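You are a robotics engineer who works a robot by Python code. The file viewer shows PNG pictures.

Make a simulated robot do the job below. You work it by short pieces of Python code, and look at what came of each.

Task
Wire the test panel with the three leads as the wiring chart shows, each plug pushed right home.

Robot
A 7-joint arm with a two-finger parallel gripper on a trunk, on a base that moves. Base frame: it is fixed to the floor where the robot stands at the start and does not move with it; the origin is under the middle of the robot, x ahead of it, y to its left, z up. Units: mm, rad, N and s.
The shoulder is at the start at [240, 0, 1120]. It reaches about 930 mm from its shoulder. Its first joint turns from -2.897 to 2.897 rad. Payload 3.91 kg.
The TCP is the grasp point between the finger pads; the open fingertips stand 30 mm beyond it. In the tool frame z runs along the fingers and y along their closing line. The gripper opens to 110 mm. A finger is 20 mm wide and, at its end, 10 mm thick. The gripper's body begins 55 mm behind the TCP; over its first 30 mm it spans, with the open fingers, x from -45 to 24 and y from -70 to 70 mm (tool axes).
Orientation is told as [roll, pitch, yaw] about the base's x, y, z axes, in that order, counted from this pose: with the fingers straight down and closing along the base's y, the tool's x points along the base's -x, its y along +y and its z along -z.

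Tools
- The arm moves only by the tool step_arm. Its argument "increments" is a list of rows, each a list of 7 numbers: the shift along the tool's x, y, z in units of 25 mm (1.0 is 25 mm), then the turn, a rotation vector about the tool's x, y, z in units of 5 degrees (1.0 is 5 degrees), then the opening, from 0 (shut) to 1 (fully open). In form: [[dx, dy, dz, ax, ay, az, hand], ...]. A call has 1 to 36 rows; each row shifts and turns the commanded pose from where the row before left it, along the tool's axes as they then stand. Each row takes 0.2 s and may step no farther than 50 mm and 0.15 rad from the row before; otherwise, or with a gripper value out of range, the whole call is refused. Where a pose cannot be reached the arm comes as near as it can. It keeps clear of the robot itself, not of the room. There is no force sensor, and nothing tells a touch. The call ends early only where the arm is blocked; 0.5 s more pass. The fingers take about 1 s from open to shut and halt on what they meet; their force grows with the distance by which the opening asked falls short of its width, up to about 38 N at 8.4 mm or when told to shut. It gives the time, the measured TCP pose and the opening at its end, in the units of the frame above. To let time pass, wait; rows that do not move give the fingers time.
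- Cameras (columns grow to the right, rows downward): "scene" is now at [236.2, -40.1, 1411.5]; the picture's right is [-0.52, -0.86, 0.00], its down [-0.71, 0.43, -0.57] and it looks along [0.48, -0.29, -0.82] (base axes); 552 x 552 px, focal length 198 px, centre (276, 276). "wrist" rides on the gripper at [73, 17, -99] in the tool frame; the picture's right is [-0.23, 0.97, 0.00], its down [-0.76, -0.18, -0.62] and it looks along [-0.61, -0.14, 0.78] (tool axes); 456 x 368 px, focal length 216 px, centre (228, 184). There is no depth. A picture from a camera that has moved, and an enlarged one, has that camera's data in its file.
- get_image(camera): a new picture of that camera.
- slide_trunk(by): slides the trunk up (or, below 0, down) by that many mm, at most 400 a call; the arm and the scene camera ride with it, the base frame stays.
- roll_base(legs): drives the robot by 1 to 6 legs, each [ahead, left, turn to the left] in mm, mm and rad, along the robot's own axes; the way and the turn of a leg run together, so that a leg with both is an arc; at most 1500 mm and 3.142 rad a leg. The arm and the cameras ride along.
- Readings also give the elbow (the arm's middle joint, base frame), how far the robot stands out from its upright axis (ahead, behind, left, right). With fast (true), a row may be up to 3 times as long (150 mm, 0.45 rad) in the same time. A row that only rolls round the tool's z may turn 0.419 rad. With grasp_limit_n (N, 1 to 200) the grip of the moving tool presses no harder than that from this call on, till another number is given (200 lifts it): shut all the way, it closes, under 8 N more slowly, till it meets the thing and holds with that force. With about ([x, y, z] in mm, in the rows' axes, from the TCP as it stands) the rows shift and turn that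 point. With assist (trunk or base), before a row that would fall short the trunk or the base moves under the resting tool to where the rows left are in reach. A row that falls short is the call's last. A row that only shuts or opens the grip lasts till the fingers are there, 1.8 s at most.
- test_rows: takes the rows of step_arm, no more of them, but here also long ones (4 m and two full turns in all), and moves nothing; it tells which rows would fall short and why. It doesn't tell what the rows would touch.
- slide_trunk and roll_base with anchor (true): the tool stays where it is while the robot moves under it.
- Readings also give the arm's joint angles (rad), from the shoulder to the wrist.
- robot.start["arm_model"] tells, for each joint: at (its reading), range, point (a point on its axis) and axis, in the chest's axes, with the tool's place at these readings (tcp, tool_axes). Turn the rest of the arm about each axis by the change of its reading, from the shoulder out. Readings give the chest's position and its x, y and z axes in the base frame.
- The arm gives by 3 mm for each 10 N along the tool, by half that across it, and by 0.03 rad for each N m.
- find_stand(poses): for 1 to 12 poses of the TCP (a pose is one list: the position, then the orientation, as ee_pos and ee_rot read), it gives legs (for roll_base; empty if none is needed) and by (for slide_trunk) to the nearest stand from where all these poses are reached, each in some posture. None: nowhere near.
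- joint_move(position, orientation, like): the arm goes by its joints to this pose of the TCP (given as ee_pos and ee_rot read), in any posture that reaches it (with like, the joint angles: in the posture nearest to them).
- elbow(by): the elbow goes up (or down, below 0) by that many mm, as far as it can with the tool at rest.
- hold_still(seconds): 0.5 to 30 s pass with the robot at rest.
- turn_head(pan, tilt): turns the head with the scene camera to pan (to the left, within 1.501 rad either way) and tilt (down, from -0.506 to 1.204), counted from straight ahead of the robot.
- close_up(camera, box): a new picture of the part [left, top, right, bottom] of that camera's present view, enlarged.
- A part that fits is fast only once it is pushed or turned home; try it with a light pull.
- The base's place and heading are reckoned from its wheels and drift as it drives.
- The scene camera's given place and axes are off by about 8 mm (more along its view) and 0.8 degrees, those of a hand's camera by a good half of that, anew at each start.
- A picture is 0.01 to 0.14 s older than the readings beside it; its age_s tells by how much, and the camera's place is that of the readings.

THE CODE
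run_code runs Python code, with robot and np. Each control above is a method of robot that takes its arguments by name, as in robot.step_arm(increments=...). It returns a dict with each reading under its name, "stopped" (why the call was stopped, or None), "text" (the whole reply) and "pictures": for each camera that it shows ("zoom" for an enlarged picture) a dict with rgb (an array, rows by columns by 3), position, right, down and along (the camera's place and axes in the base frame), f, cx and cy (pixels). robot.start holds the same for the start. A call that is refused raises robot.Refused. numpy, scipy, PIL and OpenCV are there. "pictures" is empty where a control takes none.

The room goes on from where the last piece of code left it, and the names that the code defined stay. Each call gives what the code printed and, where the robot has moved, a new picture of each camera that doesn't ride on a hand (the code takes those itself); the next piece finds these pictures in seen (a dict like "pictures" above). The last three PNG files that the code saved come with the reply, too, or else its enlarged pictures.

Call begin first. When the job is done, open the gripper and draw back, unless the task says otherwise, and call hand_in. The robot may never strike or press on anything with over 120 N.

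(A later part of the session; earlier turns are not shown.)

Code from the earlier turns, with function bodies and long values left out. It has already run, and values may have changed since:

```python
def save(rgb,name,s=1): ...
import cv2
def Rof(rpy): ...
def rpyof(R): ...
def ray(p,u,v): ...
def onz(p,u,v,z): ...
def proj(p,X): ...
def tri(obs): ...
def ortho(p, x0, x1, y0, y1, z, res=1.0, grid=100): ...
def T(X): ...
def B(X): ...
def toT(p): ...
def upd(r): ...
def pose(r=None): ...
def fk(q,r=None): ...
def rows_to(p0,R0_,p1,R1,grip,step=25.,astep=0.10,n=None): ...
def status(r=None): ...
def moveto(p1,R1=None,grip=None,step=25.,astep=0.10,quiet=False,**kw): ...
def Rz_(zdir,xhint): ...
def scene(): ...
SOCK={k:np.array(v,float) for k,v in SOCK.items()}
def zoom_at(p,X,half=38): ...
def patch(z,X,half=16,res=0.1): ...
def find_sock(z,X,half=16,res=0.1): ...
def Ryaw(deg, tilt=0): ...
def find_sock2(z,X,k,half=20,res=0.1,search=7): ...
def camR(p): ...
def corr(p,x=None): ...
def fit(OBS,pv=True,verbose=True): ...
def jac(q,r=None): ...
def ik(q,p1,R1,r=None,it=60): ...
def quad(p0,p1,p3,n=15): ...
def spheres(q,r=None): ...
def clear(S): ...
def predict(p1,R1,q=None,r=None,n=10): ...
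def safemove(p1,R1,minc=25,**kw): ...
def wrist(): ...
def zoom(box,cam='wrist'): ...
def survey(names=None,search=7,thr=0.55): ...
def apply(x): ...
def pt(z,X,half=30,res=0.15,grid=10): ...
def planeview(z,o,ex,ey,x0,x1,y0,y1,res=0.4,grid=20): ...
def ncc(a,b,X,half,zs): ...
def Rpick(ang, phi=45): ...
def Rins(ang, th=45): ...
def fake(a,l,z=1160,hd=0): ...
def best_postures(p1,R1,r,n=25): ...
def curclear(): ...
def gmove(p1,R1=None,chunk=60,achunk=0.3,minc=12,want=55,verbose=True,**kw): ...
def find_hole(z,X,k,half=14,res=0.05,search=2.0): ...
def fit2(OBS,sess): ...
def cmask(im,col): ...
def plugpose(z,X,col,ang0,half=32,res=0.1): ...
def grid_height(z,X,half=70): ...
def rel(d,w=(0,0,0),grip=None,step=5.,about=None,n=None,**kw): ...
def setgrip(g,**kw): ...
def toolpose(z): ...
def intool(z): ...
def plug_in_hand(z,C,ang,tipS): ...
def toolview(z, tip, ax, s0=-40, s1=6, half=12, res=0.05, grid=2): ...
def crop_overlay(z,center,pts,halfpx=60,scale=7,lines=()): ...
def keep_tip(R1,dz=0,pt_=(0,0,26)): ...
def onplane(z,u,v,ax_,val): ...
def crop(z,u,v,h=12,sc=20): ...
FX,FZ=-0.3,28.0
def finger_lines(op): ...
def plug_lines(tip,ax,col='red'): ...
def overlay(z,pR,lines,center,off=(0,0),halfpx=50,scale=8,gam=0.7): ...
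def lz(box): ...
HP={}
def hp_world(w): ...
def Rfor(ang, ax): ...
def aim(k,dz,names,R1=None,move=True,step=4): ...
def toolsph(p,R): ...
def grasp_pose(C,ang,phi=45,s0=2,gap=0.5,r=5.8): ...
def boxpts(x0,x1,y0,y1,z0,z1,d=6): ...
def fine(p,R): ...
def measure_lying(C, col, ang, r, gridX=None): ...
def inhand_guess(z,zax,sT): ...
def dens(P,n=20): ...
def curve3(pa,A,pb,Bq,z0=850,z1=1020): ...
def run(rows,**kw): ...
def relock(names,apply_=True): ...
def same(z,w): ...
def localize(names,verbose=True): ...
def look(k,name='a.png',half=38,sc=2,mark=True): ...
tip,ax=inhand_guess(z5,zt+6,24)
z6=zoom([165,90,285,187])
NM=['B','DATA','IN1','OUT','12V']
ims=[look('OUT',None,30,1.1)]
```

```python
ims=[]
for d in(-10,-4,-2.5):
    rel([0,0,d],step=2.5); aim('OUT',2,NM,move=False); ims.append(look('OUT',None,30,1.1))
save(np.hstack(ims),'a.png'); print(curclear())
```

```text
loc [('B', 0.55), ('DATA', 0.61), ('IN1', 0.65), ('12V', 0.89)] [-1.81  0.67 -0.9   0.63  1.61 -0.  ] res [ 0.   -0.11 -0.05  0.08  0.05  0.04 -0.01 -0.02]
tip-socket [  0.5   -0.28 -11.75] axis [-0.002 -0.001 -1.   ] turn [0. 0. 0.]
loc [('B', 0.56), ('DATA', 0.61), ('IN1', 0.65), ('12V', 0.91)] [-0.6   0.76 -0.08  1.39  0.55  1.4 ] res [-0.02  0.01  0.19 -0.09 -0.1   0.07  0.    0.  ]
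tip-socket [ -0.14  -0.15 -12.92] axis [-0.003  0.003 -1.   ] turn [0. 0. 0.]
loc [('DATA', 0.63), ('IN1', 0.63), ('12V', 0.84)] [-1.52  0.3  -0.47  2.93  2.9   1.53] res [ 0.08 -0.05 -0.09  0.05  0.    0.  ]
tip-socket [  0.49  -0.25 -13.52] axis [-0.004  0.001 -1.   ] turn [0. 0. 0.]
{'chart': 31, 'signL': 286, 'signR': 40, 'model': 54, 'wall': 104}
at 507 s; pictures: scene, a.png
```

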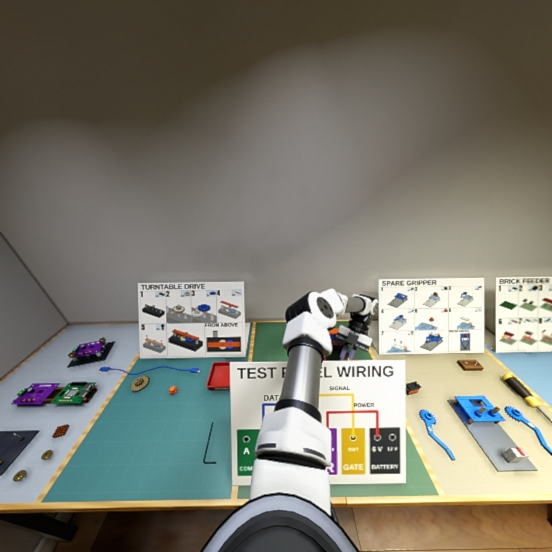

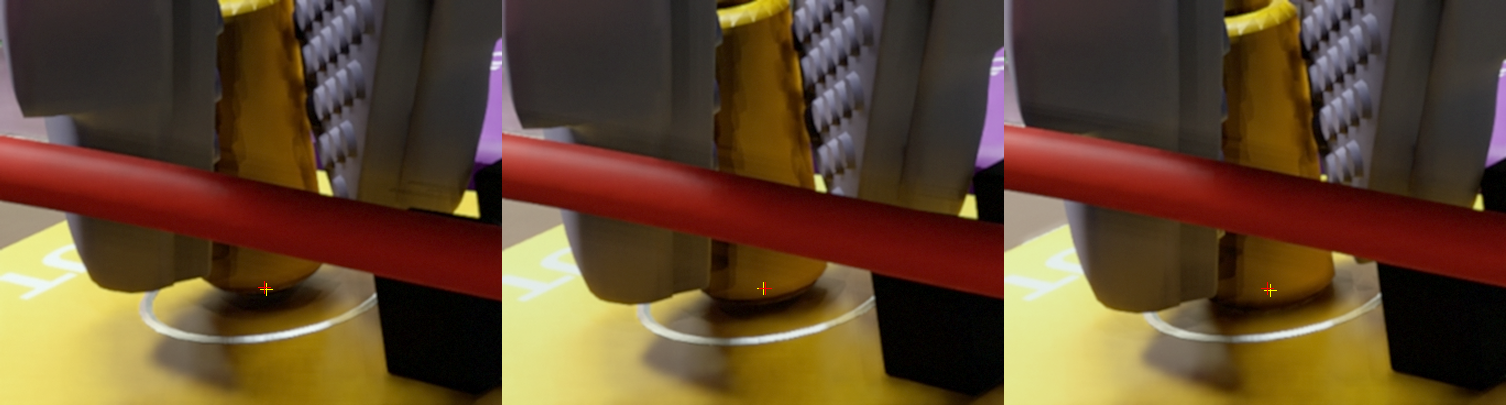

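```python
ims=[look('OUT',None,24,1.4)]
rel([0,0,-2.5],step=2.5); aim('OUT',2,NM,move=False); ims.append(look('OUT',None,24,1.4)); status()
save(np.hstack(ims),'a.png'); print(curclear())
z7=zoom([165,90,285,187]); save(np.vstack([toolview(z,tip,ax,s0=-44) for z in(z6,z7)]),'c.png')
```

```text
loc [('DATA', 0.61), ('IN1', 0.63), ('12V', 0.89)] [-2.08  1.12 -0.36  4.14  4.48  2.33] res [ 0.1  -0.09 -0.14  0.09  0.   -0.  ]
tip-socket [  0.6   -0.26 -13.47] axis [-0.006  0.001 -1.   ] turn [0. 0. 0.]
t 507.6 tcp [ 806.7 -573.3  878.6] z [-0.552  0.396 -0.734] x [ 0.603 -0.418 -0.679] w 10.6 q [0.131, 1.696, 2.278, 0.974, 0.808, 1.812, -0.283] elb [ 696. -415. 1177.] stop None
{'chart': 30, 'signL': 286, 'signR': 40, 'model': 54, 'wall': 104}
at 508 s; pictures: scene, a.png, c.png
```

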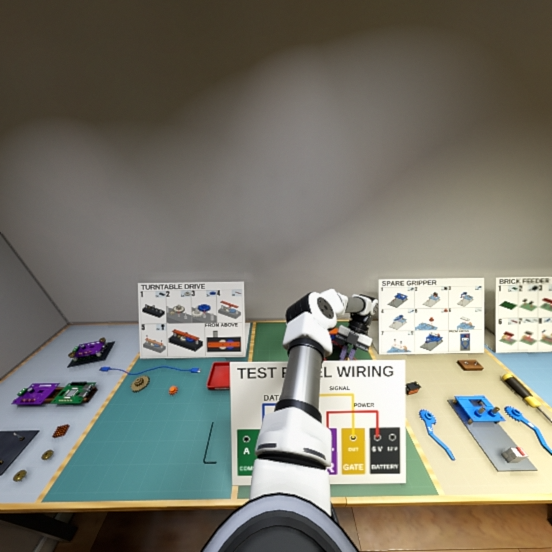

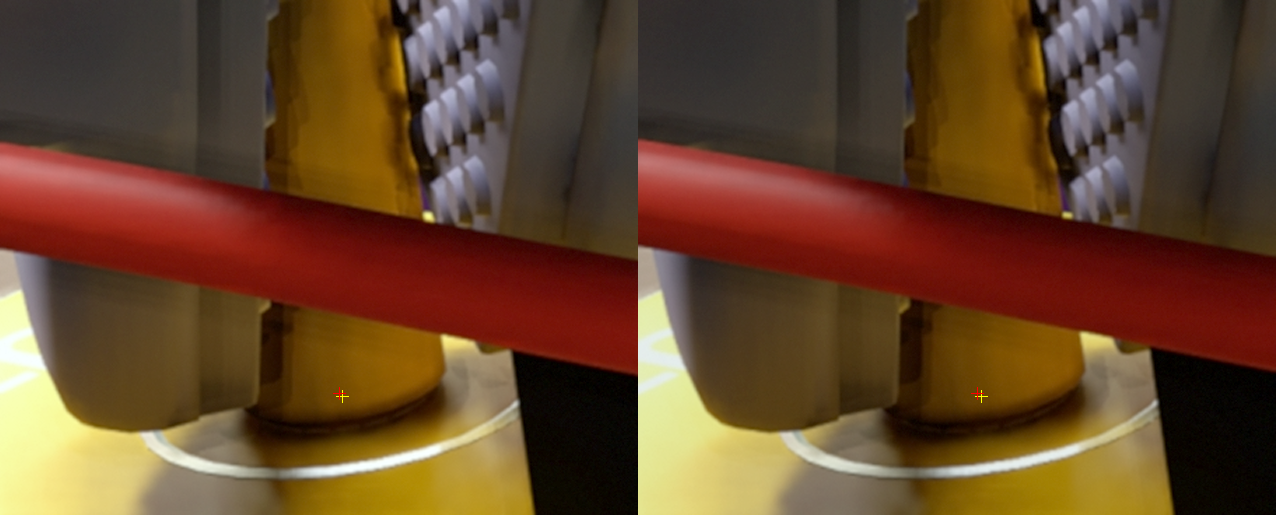

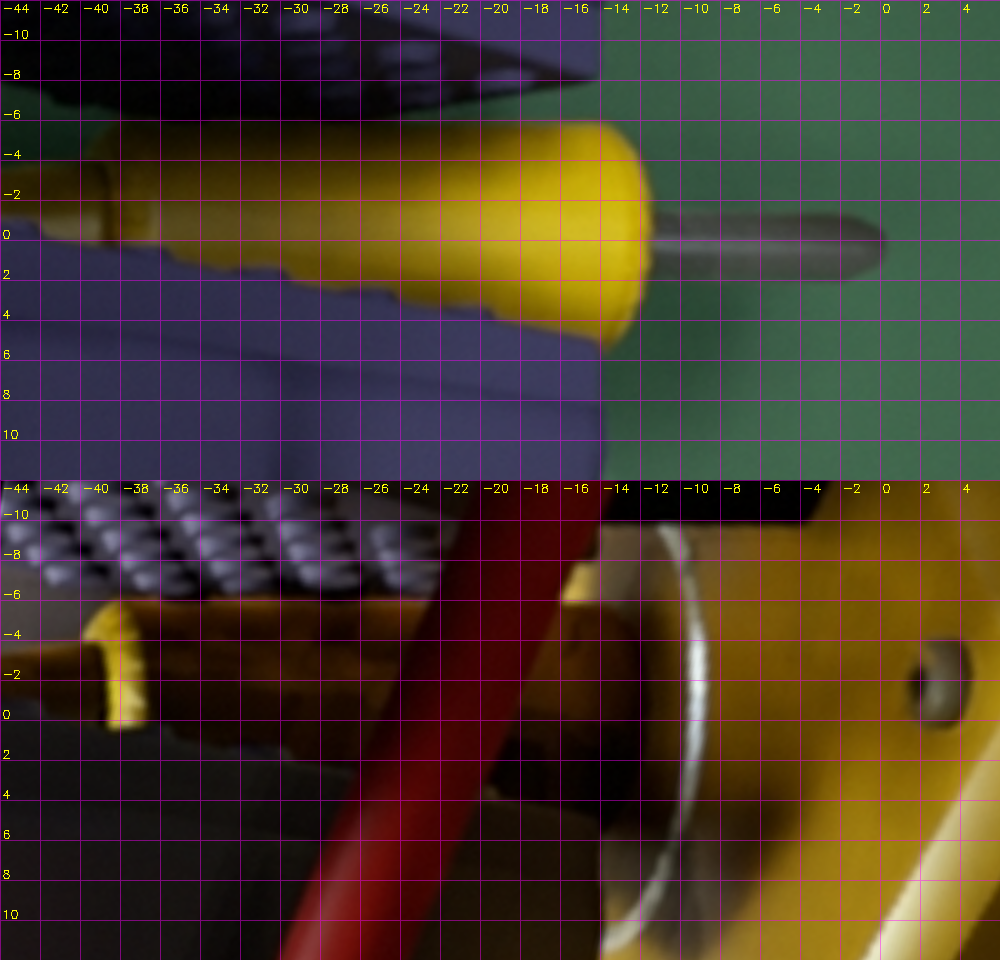

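```python
rel([0,0,10.7],step=3); rel([0,0,1.7],step=3); aim('OUT',2,NM,move=False); ims=[look('OUT',None,30,1.2)]
rel([0,0,-2.0]); setgrip(0.17); upd(robot.hold_still(seconds=0.5)); aim('OUT',2,NM,move=False); ims.append(look('OUT',None,30,1.2,mark=False))
save(np.hstack(ims),'a.png')
p,R=pose(); rel(-R[:,2]*12+[0,0,14],step=8); rel(-R[:,2]*12+[0,0,14],step=8); status(); print(curclear())
gmove([815,-580,1000],Rins(-25,25),verbose=False,step=12,chunk=50,want=60)
gmove([830,-470,1070],Rins(0,0),step=16,chunk=60,verbose=False,want=60)
WC=wrist(); save(WC['rgb'],'b.png',2)
```

```text
loc [('12V', 0.7)] [-0.48 -1.43 -0.38  0.37 -0.06 -0.28] res [-0. -0.]
tip-socket [  0.54  -0.01 -13.36] axis [ 0.001 -0.    -1.   ] turn [0. 0. 0.]
loc [('B', 0.55), ('DATA', 0.63), ('IN1', 0.63), ('12V', 0.76)] [-0.14 -0.9   1.02  0.33 -1.76  0.58] res [-0.05  0.03  0.34 -0.17 -0.06  0.06 -0.    0.  ]
tip-socket [ -2.1   -3.04 -13.73] axis [-0.003 -0.009 -1.   ] turn [0. 0. 0.]
t 513.2 tcp [ 819.9 -583.1  924. ] z [-0.546  0.389 -0.742] x [ 0.609 -0.424 -0.67 ] w 18.4 q [0.14, 1.752, 2.244, 0.937, 0.794, 1.883, -0.274] elb [ 697. -419. 1197.] stop None
{'chart': 50, 'signL': 298, 'signR': 37, 'model': 83, 'wall': 91}
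t 515.8 tcp [ 814.9 -578.8  999.8] z [-0.386  0.181 -0.905] x [ 0.819 -0.384 -0.426] w 18.4 q [-0.11, 1.951, 2.033, 1.309, 0.822, 1.632, -0.557] elb [ 687. -334. 1282.] stop None
t 518.7 tcp [ 830.3 -469.4 1069.6] z [-0.005  0.    -1.   ] x [ 1.    -0.001 -0.005] w 18.4 q [-0.642, 1.922, 1.573, 1.749, 1.222, 1.51, -1.094] elb [ 637. -167. 1284.] stop None
at 519 s; pictures: scene, a.png, b.png
```

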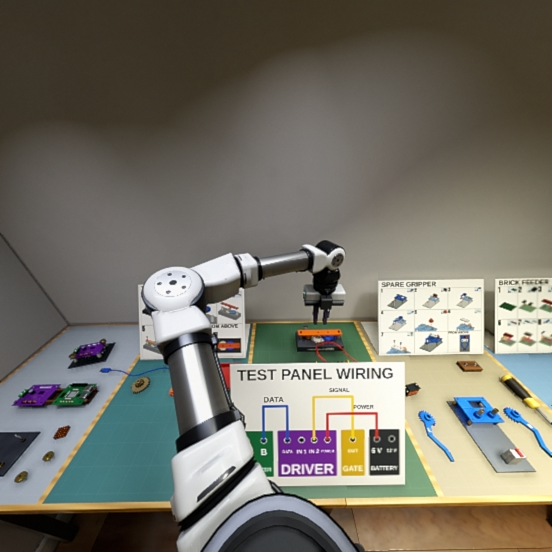

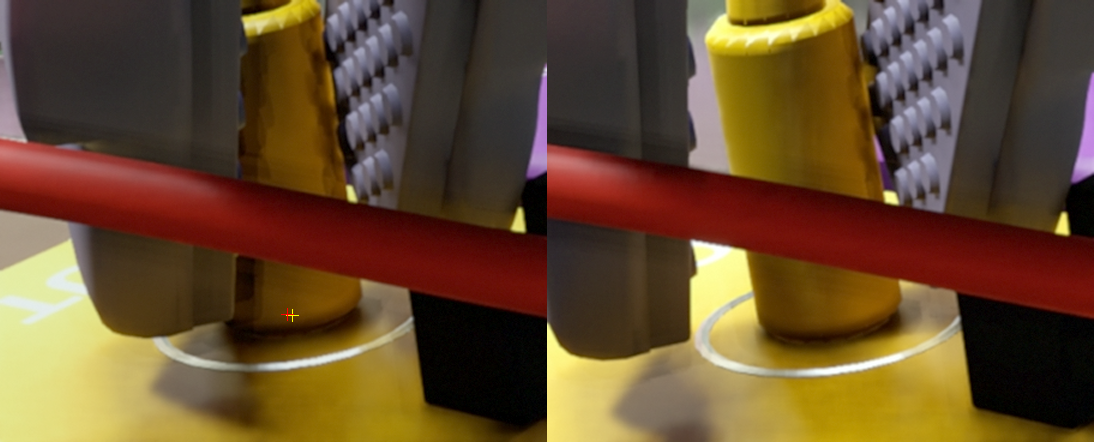

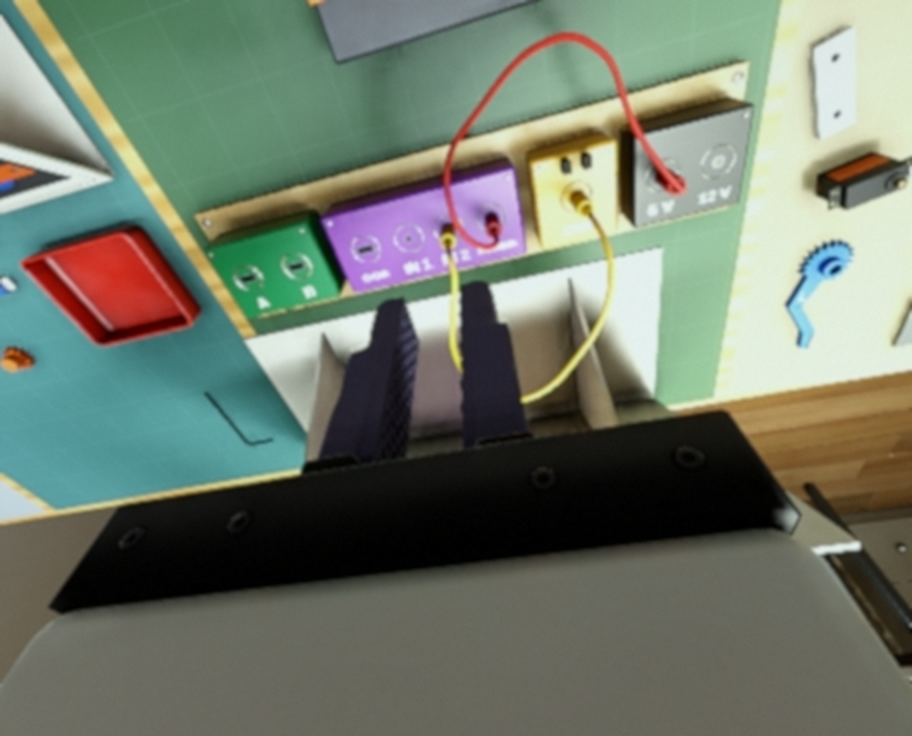

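```python
gmove([845,-530,955],Rins(0,35),step=12,chunk=40,verbose=False,want=60,grip=1.0); print(curclear())
def seatview(k,w,h1=42,res=0.06):
    z=same(zoom_at(w,SOCK[k]+[0,0,15],38),w)
    d=w['position']-SOCK[k]; el=np.degrees(np.arctan2(d[2],np.hypot(*d[:2]))); d[2]=0; d/=np.linalg.norm(d)
    ex=np.cross([0,0,1.],d)
    im=planeview(z,SOCK[k],ex,np.array([0,0,-1.]),-13,13,-h1,10,res,2); im=(255*(im/255.)**0.7).astype(np.uint8)
    cv2.putText(im,'%s el %.1f'%(k,el),(40,40),0,0.7,(255,255,255),2); return im
w=localize(['A','B','DATA','IN1','12V']); save(w['rgb'][::-1,::-1].copy(),'b.png',2)
save(np.hstack([seatview(k,w) for k in('IN2','OUT','PWR','6V')]),'a.png')
```

```text
t 525.1 tcp [ 844.2 -530.5  954.5] z [-0.58   0.004 -0.814] x [ 0.814  0.004 -0.58 ] w 109.8 q [-0.171, 1.815, 2.105, 1.112, 0.665, 1.686, -0.742] elb [ 696. -310. 1229.] stop None
{'chart': 81, 'signL': 228, 'signR': 143, 'model': 100, 'wall': 59}
loc [('A', 0.62), ('B', 0.62), ('DATA', 0.64), ('IN1', 0.75), ('12V', 0.89)] [-1.2  -0.78 -0.28  0.86 -0.4   1.61] res [ 0.02 -0.02 -0.02  0.   -0.13  0.06  0.12 -0.03 -0.   -0.  ]
at 525 s; pictures: scene, b.png, a.png
```

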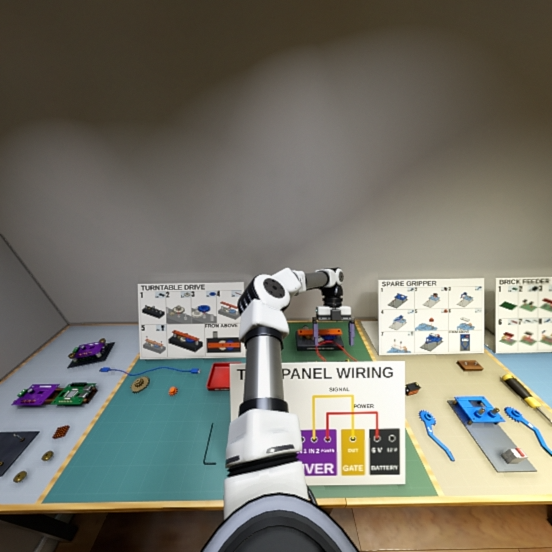

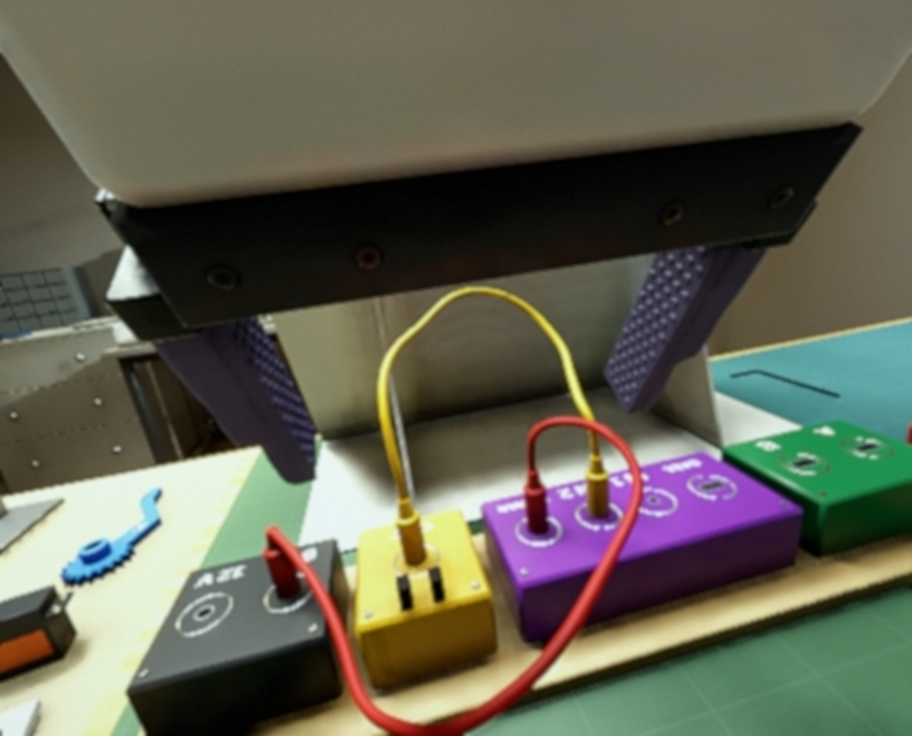

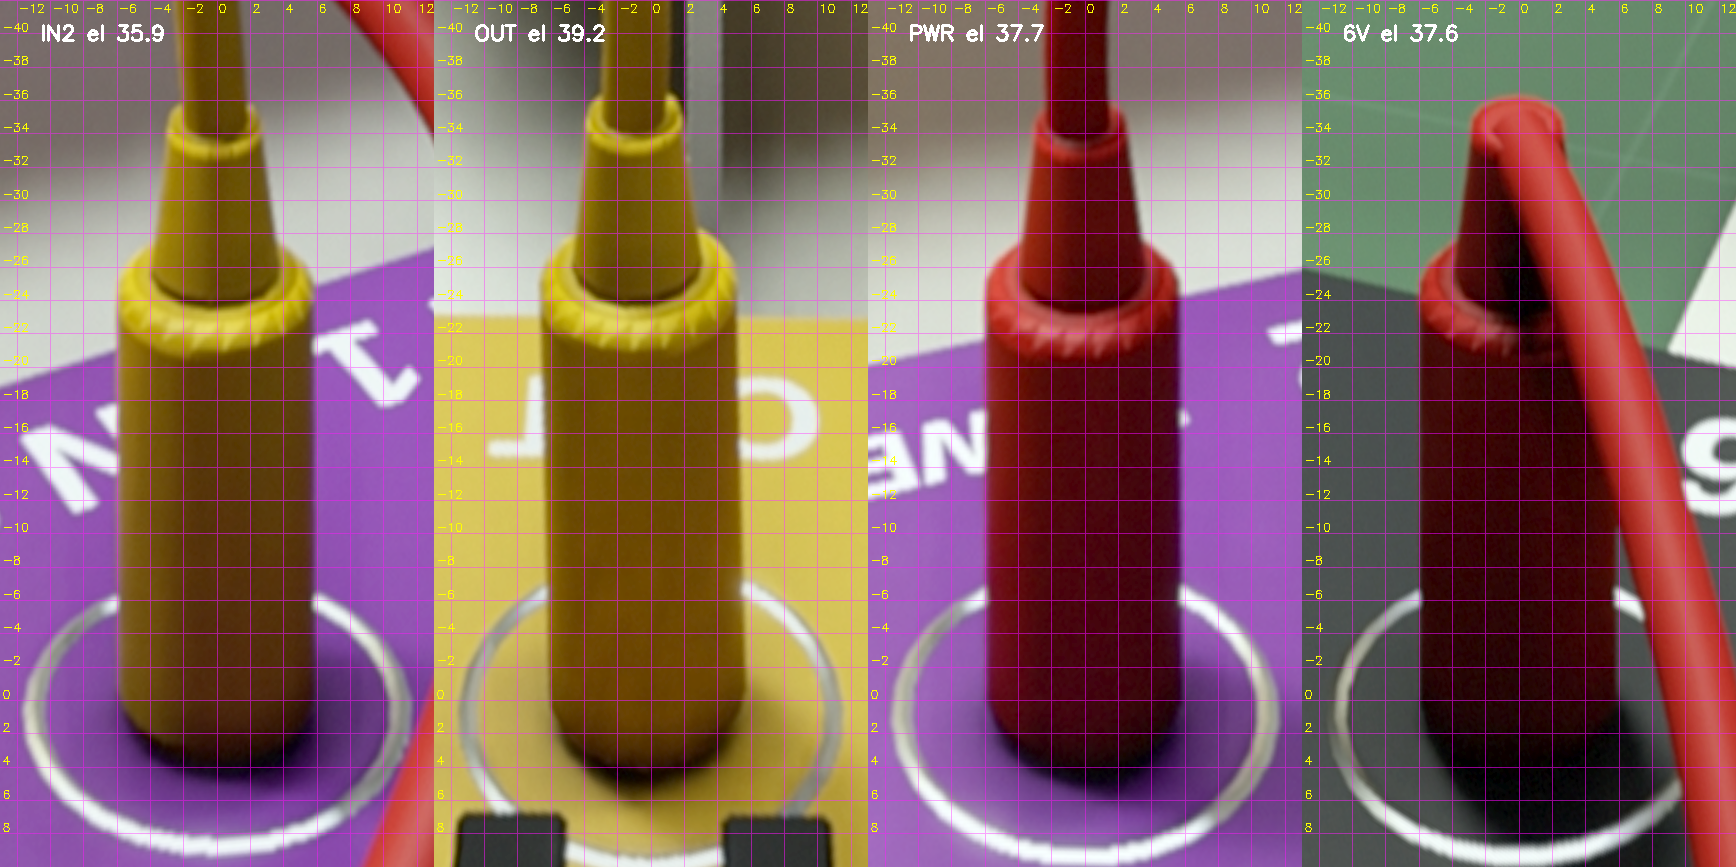

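```python
RP=Rins(0,25); fc=SOCK['OUT']+[-1.5,0,15]; pp=fc-RP@[FX,0,FZ]; print(fine(pp,RP))
gmove(pp-RP[:,2]*45,RP,step=10,chunk=40,verbose=False,want=60,grip=0.28)
gmove(pp-RP[:,2]*12,RP,step=8,chunk=40,verbose=False,want=60)
HP.update(tip=np.array([FX,0,FZ]),ax=RP.T@[0,0,-1.])
NM=['A','B','DATA','IN1','12V']
w=localize(NM); t,a=hp_world(w); print(t-fc); rel(fc-t,step=4)
w=localize(NM); t,a=hp_world(w); print(t-fc); save(w['rgb'][::-1,::-1].copy(),'b.png',2); i0=look('OUT','a.png',38,1.5,mark=False); sv0=seatview('OUT',w)
```

```text
{'bar': (59, 'cam')}
t 527.2 tcp [ 818.3 -561.   930.1] z [-0.425 -0.002 -0.905] x [ 0.905 -0.003 -0.425] w 30.7 q [-0.19, 1.885, 2.119, 1.361, 0.742, 1.405, -0.864] elb [ 691. -301. 1254.] stop None
t 528.5 tcp [ 803.9 -561.8  899.5] z [-0.427 -0.001 -0.904] x [ 0.904 -0.004 -0.427] w 30.7 q [-0.195, 1.85, 2.14, 1.408, 0.771, 1.34, -0.885] elb [ 693. -300. 1240.] stop None
loc [('DATA', 0.67), ('IN1', 0.88), ('12V', 0.93)] [-0.48  0.58 -0.35 -0.34 -1.27  0.43] res [-0.01 -0.01  0.01  0.01 -0.   -0.  ]
[ 4.649 -0.928 11.578]
loc [('DATA', 0.68), ('IN1', 0.86), ('12V', 0.93)] [ 0.5  -0.14 -1.06  0.12 -0.99  1.33] res [-0.01  0.01  0.01 -0.01  0.    0.  ]
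[ 0.17  -1.209 -0.788]
at 530 s; pictures: scene, b.png, a.png
```

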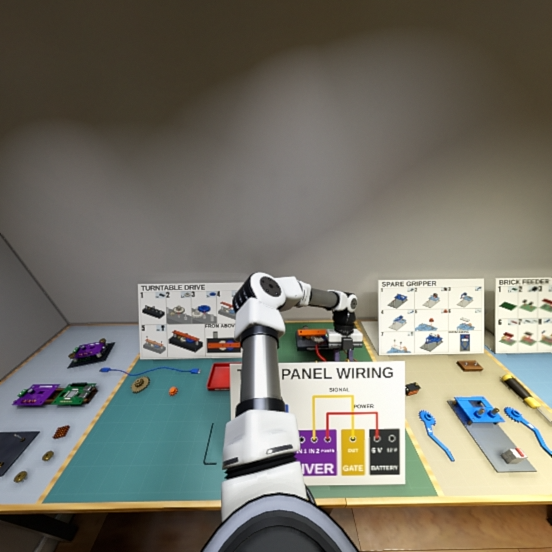

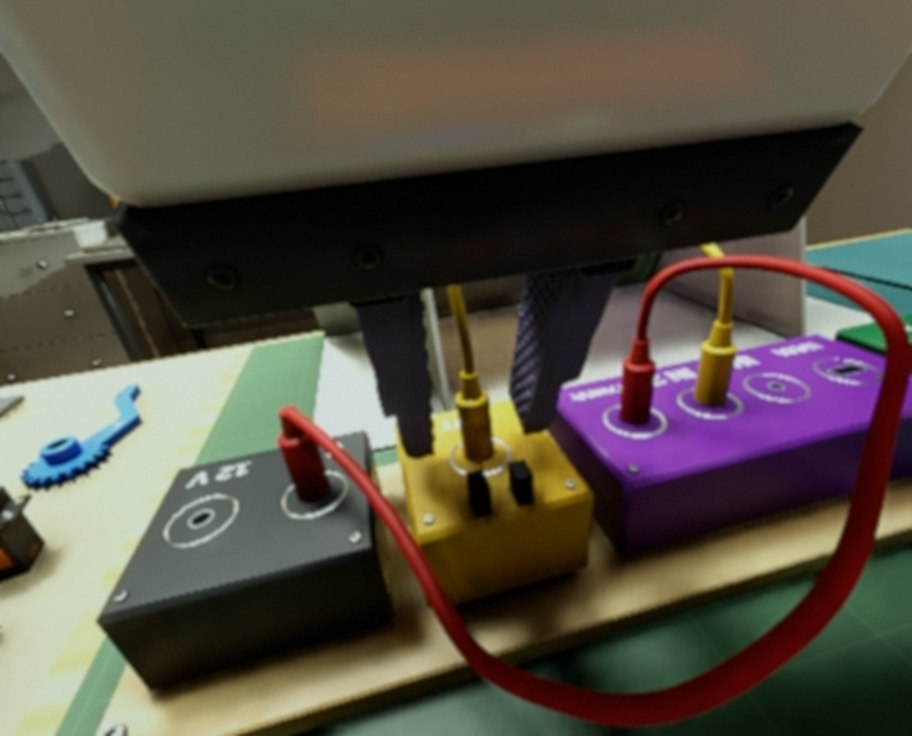

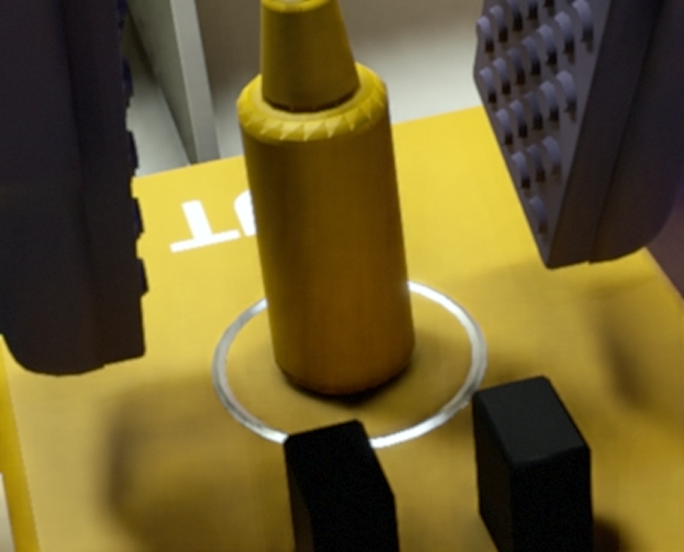

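```python
rel([0,0.9,0.8]); setgrip(0); upd(robot.hold_still(seconds=0.5))
w=localize(NM); print(hp_world(w)[0]-fc); ims=[sv0,seatview('OUT',w)]
for d in(-5,-4):
    rel([0,0,d],step=2); w=localize(NM); print(hp_world(w)[0]-fc)
ims.append(seatview('OUT',w))
rel([0,0,8.5],step=3); rel([0,0,2],step=3); w=localize(NM); print('pull',hp_world(w)[0]-fc)
rel([0,0,-2.3]); setgrip(0.28); upd(robot.hold_still(seconds=0.5)); w=localize(NM); print(hp_world(w)[0]-fc); ims.append(seatview('OUT',w))
save(np.hstack(ims),'a.png')
```

```text
loc [('DATA', 0.67), ('IN1', 0.84), ('12V', 0.9)] [ 0.91 -0.96 -0.73  0.04 -2.02  0.01] res [-0.02  0.01  0.02 -0.02 -0.    0.  ]
[-0.453  0.132 -0.475]
loc [('DATA', 0.68), ('IN1', 0.86), ('12V', 0.93)] [ 0.51 -0.16 -1.05  0.12 -0.85  1.  ] res [-0.01 -0.    0.01 -0.    0.    0.  ]
[-0.268  0.146 -0.465]
loc [('DATA', 0.66), ('IN1', 0.83), ('12V', 0.9)] [ 0.69 -0.7   0.06 -0.12 -3.16  0.73] res [-0.03  0.01  0.03 -0.01 -0.    0.  ]
[-0.24  -0.114 -0.733]
loc [('DATA', 0.67), ('IN1', 0.85), ('12V', 0.91)] [ 0.22 -0.56 -1.04  0.26 -0.45  0.21] res [-0.    0.01  0.   -0.01  0.    0.  ]
pull [-0.179  0.046 -0.622]
loc [('DATA', 0.67), ('IN1', 0.82), ('12V', 0.89)] [ 0.92 -0.67  0.83  0.02 -2.28  1.73] res [-0.02  0.    0.03 -0.   -0.    0.  ]
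[ 0.888 -0.083 -1.605]
at 536 s; pictures: scene, a.png
```

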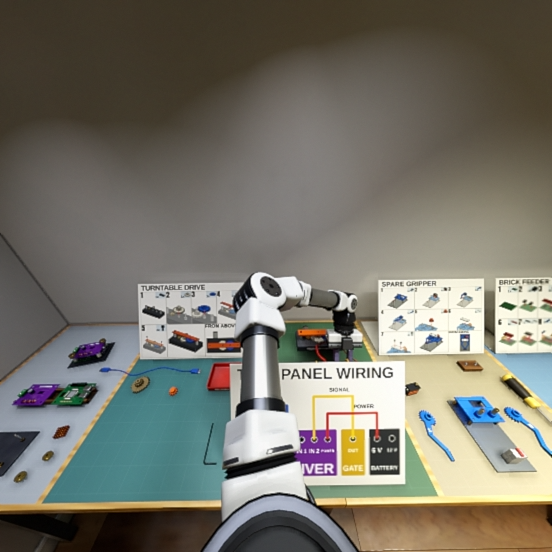

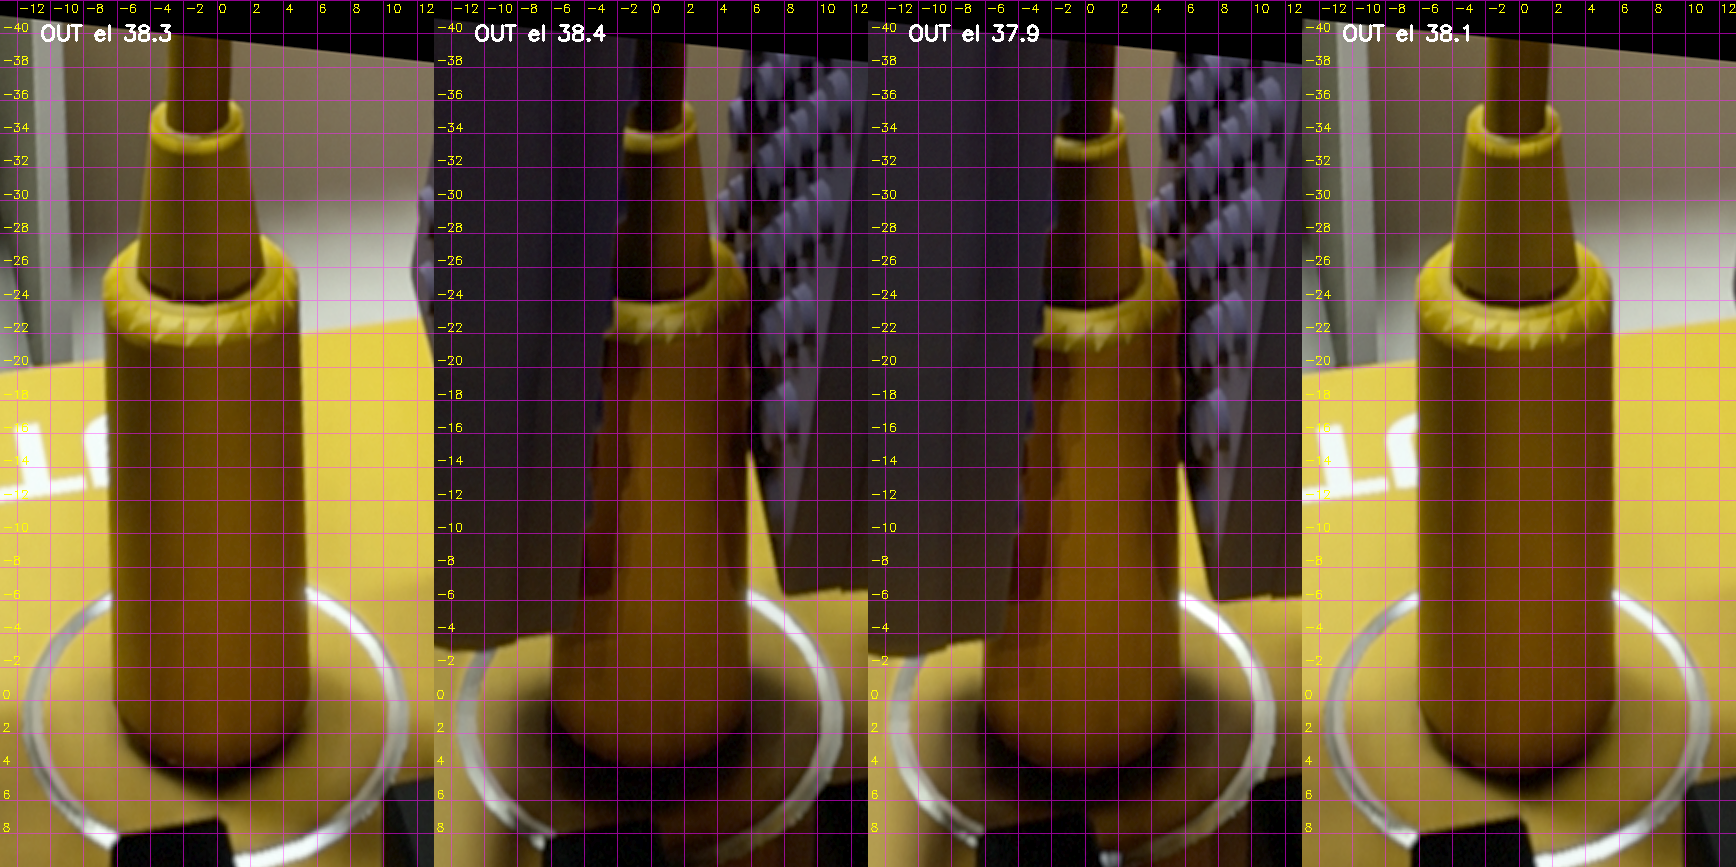

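```python
p,R=pose(); rel(-R[:,2]*45,step=8)
gmove([840,-520,1040],Rins(0,10),step=14,chunk=50,verbose=False,want=60)
gmove([800,-380,1140],Rins(0,0),chunk=70,verbose=False)
gmove([700,-100,1150],Ryaw(110,10),chunk=90,verbose=False)
tasks={'blue':grasp_pose([811,-23,805.3],-90,48,r=4),'B':([803,-335,878],Rins(0,42)),'DATA':([804,-395,878],Rins(0,42)),'P1':grasp_pose([990,-305,806],20,48,r=4)}
print(fine(*tasks['blue']),fine(*tasks['P1']),fine(*tasks['DATA']))
for st in[(106,-342),(106,-270)]:
    r=fake(*st); print(st)
    for k,(p1,R1) in tasks.items():
        o=best_postures(p1,R1,r,12)
        print(' ',k,len(o),o[0] if o else None)
```

```text
t 540.7 tcp [ 840.3 -520.  1040.8] z [-0.176  0.001 -0.984] x [ 0.984 -0.001 -0.176] w 30.5 q [-0.435, 1.93, 1.74, 1.534, 1.049, 1.518, -1.025] elb [ 667. -229. 1282.] stop None
t 543.6 tcp [ 800.3 -378.8 1139.5] z [ 0.004  0.009 -1.   ] x [1.    0.    0.004] w 30.5 q [-0.908, 1.957, 1.374, 1.841, 1.152, 1.648, -0.988] elb [ 576.  -98. 1304.] stop None
t 549.0 tcp [ 697.7  -99.9 1151.9] z [ 0.056 -0.164 -0.985] x [ 0.336 -0.926  0.173] w 30.5 q [-1.658, 1.796, 1.216, 1.894, 1.096, 1.716, 0.874] elb [ 348.   10. 1256.] stop None
{'table': (29, 'motor'), 'gearB': (37, 'motor'), 'gearO': (28, 'rail'), 'signL': 15} {'panel': (50, 'body'), 'mbase': (30, 'rail'), 'bar': (25, 'rail'), 'table': (30, 'motor'), 'signL': 42} {'mbase': (55, 'cam'), 'bar': (10, 'cam')}
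(106, -342)
  blue 10 (20, 'signL', array([-1.15,  1.38,  1.88,  0.67,  0.72,  1.66,  2.13]), array([ 522.,  -36., 1082.]))
  B 11 (70, 'signL', array([-0.47,  1.85,  2.36,  1.34,  0.65,  1.57, -0.43]), array([ 672., -203., 1234.]))
  DATA 10 (72, 'chart', array([-0.4 ,  1.81,  2.3 ,  1.32,  0.64,  1.57, -0.54]), array([ 684., -229., 1223.]))
  P1 11 (43, 'signL', array([-0.42,  1.92,  2.56,  1.73, -0.65, -0.81,  0.82]), array([ 671., -217., 1257.]))
(106, -270)
  blue 12 (20, 'signL', array([-1.29,  1.11,  1.39,  1.07,  1.24,  1.7 ,  1.78]), array([ 470.,   33., 1006.]))
  B 12 (70, 'signL', array([-0.35,  1.84,  2.36,  1.32,  0.59,  1.55, -0.52]), array([ 687., -172., 1230.]))
  DATA 12 (82, 'wall', array([-0.2 ,  1.85,  2.43,  1.27,  0.46,  1.52, -0.54]), array([ 697., -223., 1234.]))
  P1 12 (43, 'signL', array([-0.27,  1.91,  2.56,  1.7 , -0.77, -0.88,  0.81]), array([ 687., -196., 1254.]))
at 549 s; pictures: scene
```

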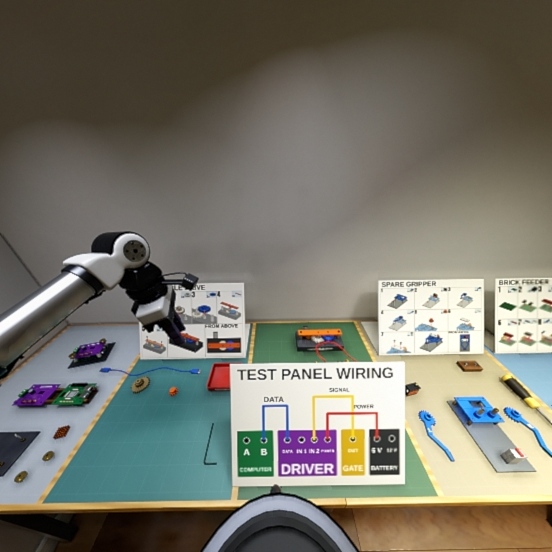

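```python
r=upd(robot.roll_base(legs=[[0,85,0]])); print(r['stopped'],T([*r['robot x, y, heading'][:2],0])); status()
Xg=np.array([811,-23,805.5]); pg,Rg=grasp_pose(Xg,-90,48,s0=2.5,gap=0.3,r=4)
gmove([790,-10,1000],Rpick(-90,30),chunk=60,step=18,verbose=False,grip=0.3)
gmove(pg+[-3,0,45],Rg,chunk=50,step=15,verbose=False); print(curclear())
w=wrist(); z2=zoom_at(w,Xg,55); C,ang,wd,v2=plugpose(z2,Xg,'blue',-90); print(C,ang,wd)
save(w['rgb'],'b.png',2); save(v2,'a.png'); save(ortho(w,740,920,-230,20,803,0.3,20),'c.png')
```

```text
None [ 104.887 -251.388    0.   ]
t 550.6 tcp [ 699.1  -14.3 1151.5] z [ 0.056 -0.163 -0.985] x [ 0.338 -0.925  0.172] w 30.5 q [-1.656, 1.798, 1.216, 1.894, 1.096, 1.716, 0.873] elb [ 347.   98. 1253.] stop None
t 554.7 tcp [789.1  -9.8 998.5] z [-0.002 -0.5   -0.866] x [-0.002 -0.866  0.5  ] w 32.6 q [-1.426, 1.454, 1.408, 1.55, 1.169, 1.656, 1.401] elb [ 432.   94. 1123.] stop None
t 557.9 tcp [808.1  -5.  874. ] z [-0.004 -0.743 -0.669] x [ 0.002 -0.669  0.743] w 32.6 q [-1.339, 1.206, 1.464, 1.22, 1.117, 1.653, 1.681] elb [ 458.   66. 1033.] stop None
{'chart': 214, 'signL': 44, 'signR': 693, 'model': 394, 'wall': 201}
[817.247 -25.349 805.5  ] -91.13391605133427 17.00049090346862
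at 558 s; pictures: scene, b.png, a.png, c.png
```

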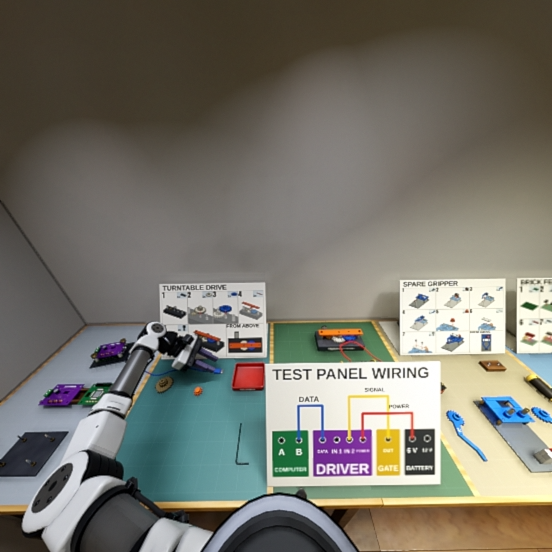

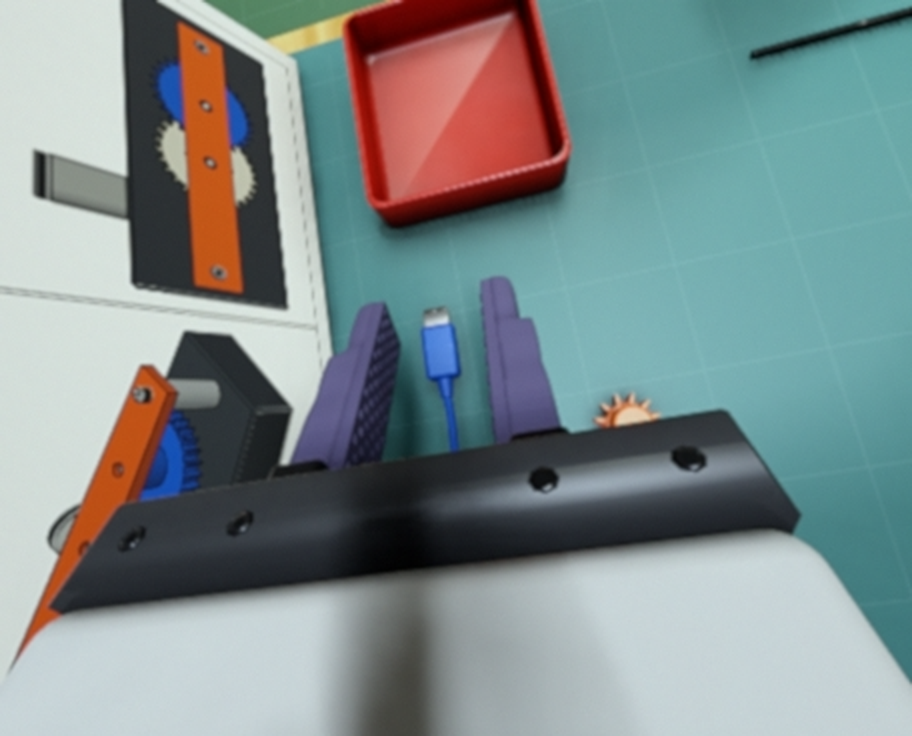

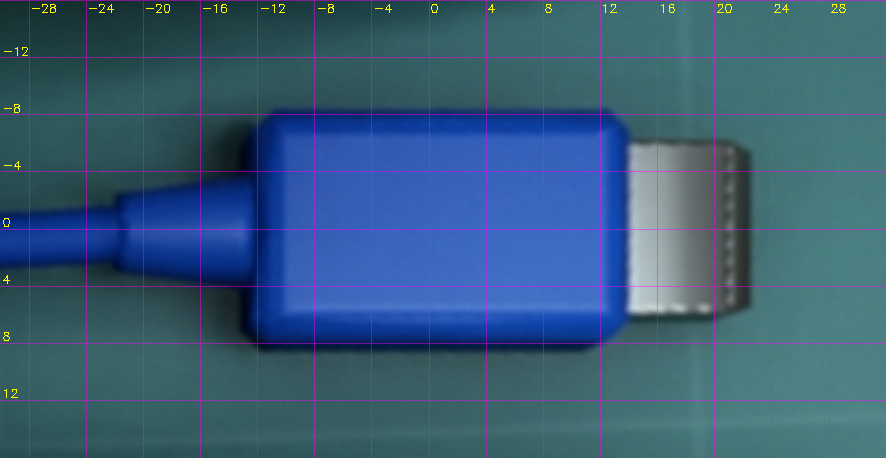

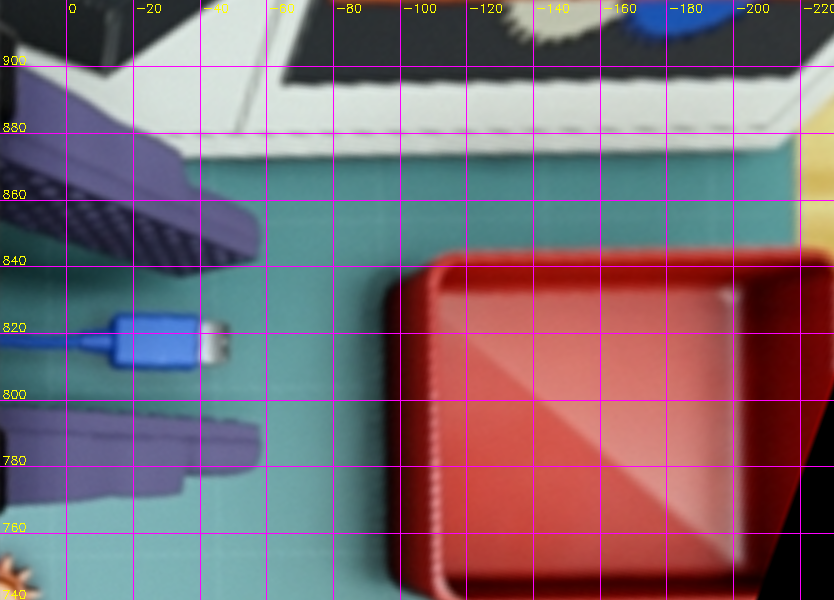

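```python
tw=intool(w)
for uv in((122,505),(725,411),(52,608),(800,517)): print(onplane(tw,uv[0]/2,uv[1]/2,0,24).round(1))
pg,Rg=grasp_pose(C,ang,48,s0=2.5,gap=0.3,r=4)
gmove(pg+[0,0,8],Rg,step=8,chunk=20,verbose=False,minc=5)
GX=C+[-35,-25,0]
m=measure_lying(C,'blue',ang,4.2,gridX=GX); save(m['z']['rgb'],'a.png',1.5); save(m['view'],'b.png')
s=scene(); u,v=proj(s,C+[20,40,30]); save(zoom([u-46,v-46,u+46,v+46],'scene')['rgb'],'c.png',1.4)
```

```text
[ 24.  -52.7 -59.2]
[ 24.   54.3 -59.2]
[ 24.  -52.4 -77.5]
[ 24.   54.4 -77.4]
t 559.9 tcp [817.   -9.3 835.7] z [-0.011 -0.743 -0.669] x [-0.019 -0.669  0.743] w 32.6 q [-1.285, 1.168, 1.484, 1.122, 1.148, 1.634, 1.768] elb [ 473.   56. 1021.] stop None
table 802.61 (np.float64(50.399999999999885), np.float64(0.7500000000000001)) C [817.23 -24.76 806.81] ang -91.08 wd 16.8 corner gap 7.49 s0 5.64 side -0.42 yaw err -0.01
at 560 s; pictures: scene, a.png, b.png, c.png
```

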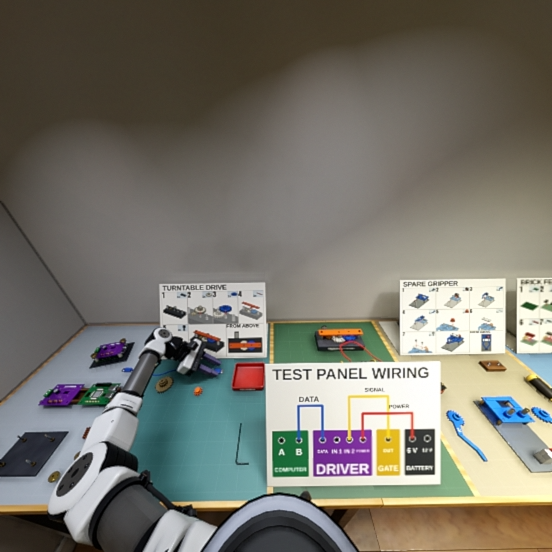

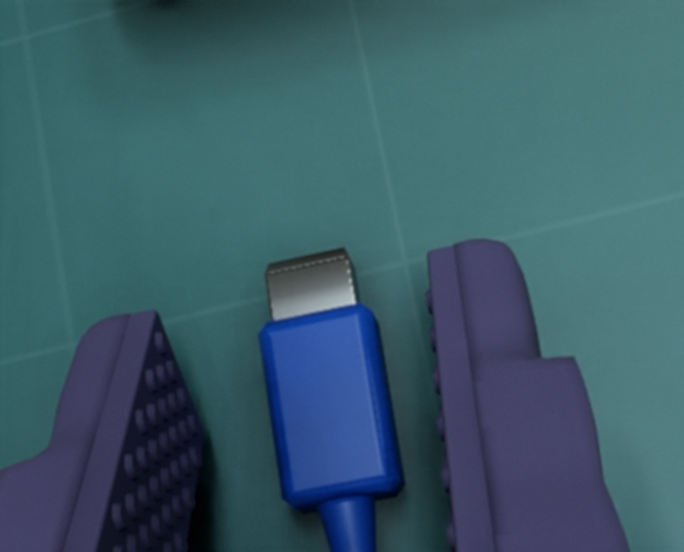

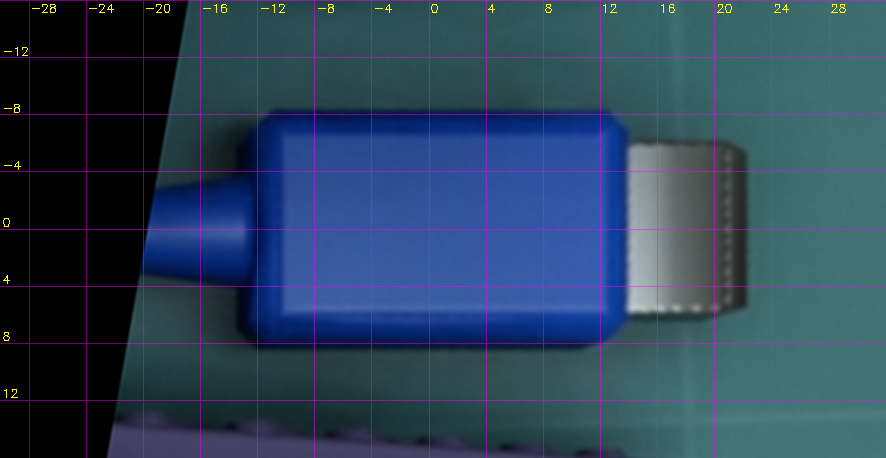

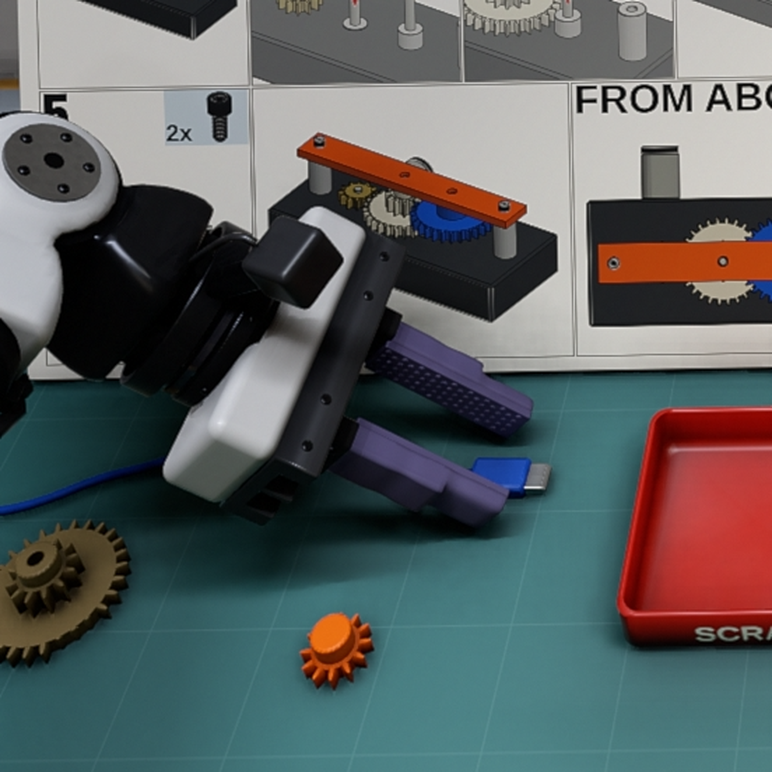

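```python
rel(-m['N']*m['side']+m['D']*(2.5-m['s0'])+[0,0,0.3-m['gap']],step=3); status()
m=measure_lying(C,'blue',ang,4,gridX=GX)
rel(m['D']*(2.5-m['s0'])*(abs(2.5-m['s0'])>0.8)+[0,0,-max(0,m['gap'])*(m['gap']>0.4)])
z4=zoom([165,90,285,187])
setgrip(0); upd(robot.hold_still(seconds=0.5)); status()
zz=zoom([120,0,340,178]); zt,b=grid_height(zz,GX,60); z5=same(zoom([165,90,285,187]),zz); p,R=toolpose(z5); print(zt,b,'gap',(p+R@[FX-10,0,FZ])[2]-zt)
tip,ax=inhand_guess(z5,zt+4,19.5); print(tip,ax)
rel([-3,5,25],step=6); status(); z6=zoom([165,90,285,187])
save(np.vstack([toolview(z,tip,ax,s0=-40) for z in(z4,z5,z6)]),'a.png')
```

```text
t 560.8 tcp [817.6  -5.3 827.6] z [-0.011 -0.743 -0.669] x [-0.019 -0.669  0.743] w 32.6 q [-1.276, 1.162, 1.485, 1.094, 1.152, 1.635, 1.791] elb [ 474.   56. 1019.] stop None
table 801.93 (np.float64(50.199999999999896), np.float64(0.7500000000000001)) C [817.11 -24.13 805.93] ang -91.22 wd 16.81 corner gap 0.52 s0 1.9 side -0.33 yaw err 0.12
t 562.4 tcp [817.6  -5.4 827.6] z [-0.011 -0.743 -0.669] x [-0.019 -0.669  0.743] w 14.8 q [-1.276, 1.162, 1.485, 1.094, 1.152, 1.634, 1.791] elb [ 474.   56. 1019.] stop None
802.237022160831 (np.float64(2736.9811356088326), np.float64(50.29999999999989), np.float64(0.7500000000000001)) gap 0.20223225844858916
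[10.017 -0.104 44.938] [ 0.668 -0.007  0.744]
t 564.0 tcp [814.6   0.4 852.1] z [-0.009 -0.743 -0.669] x [-0.017 -0.669  0.743] w 14.8 q [-1.302, 1.19, 1.47, 1.138, 1.134, 1.656, 1.754] elb [ 471.   60. 1028.] stop None
at 564 s; pictures: scene, a.png
```

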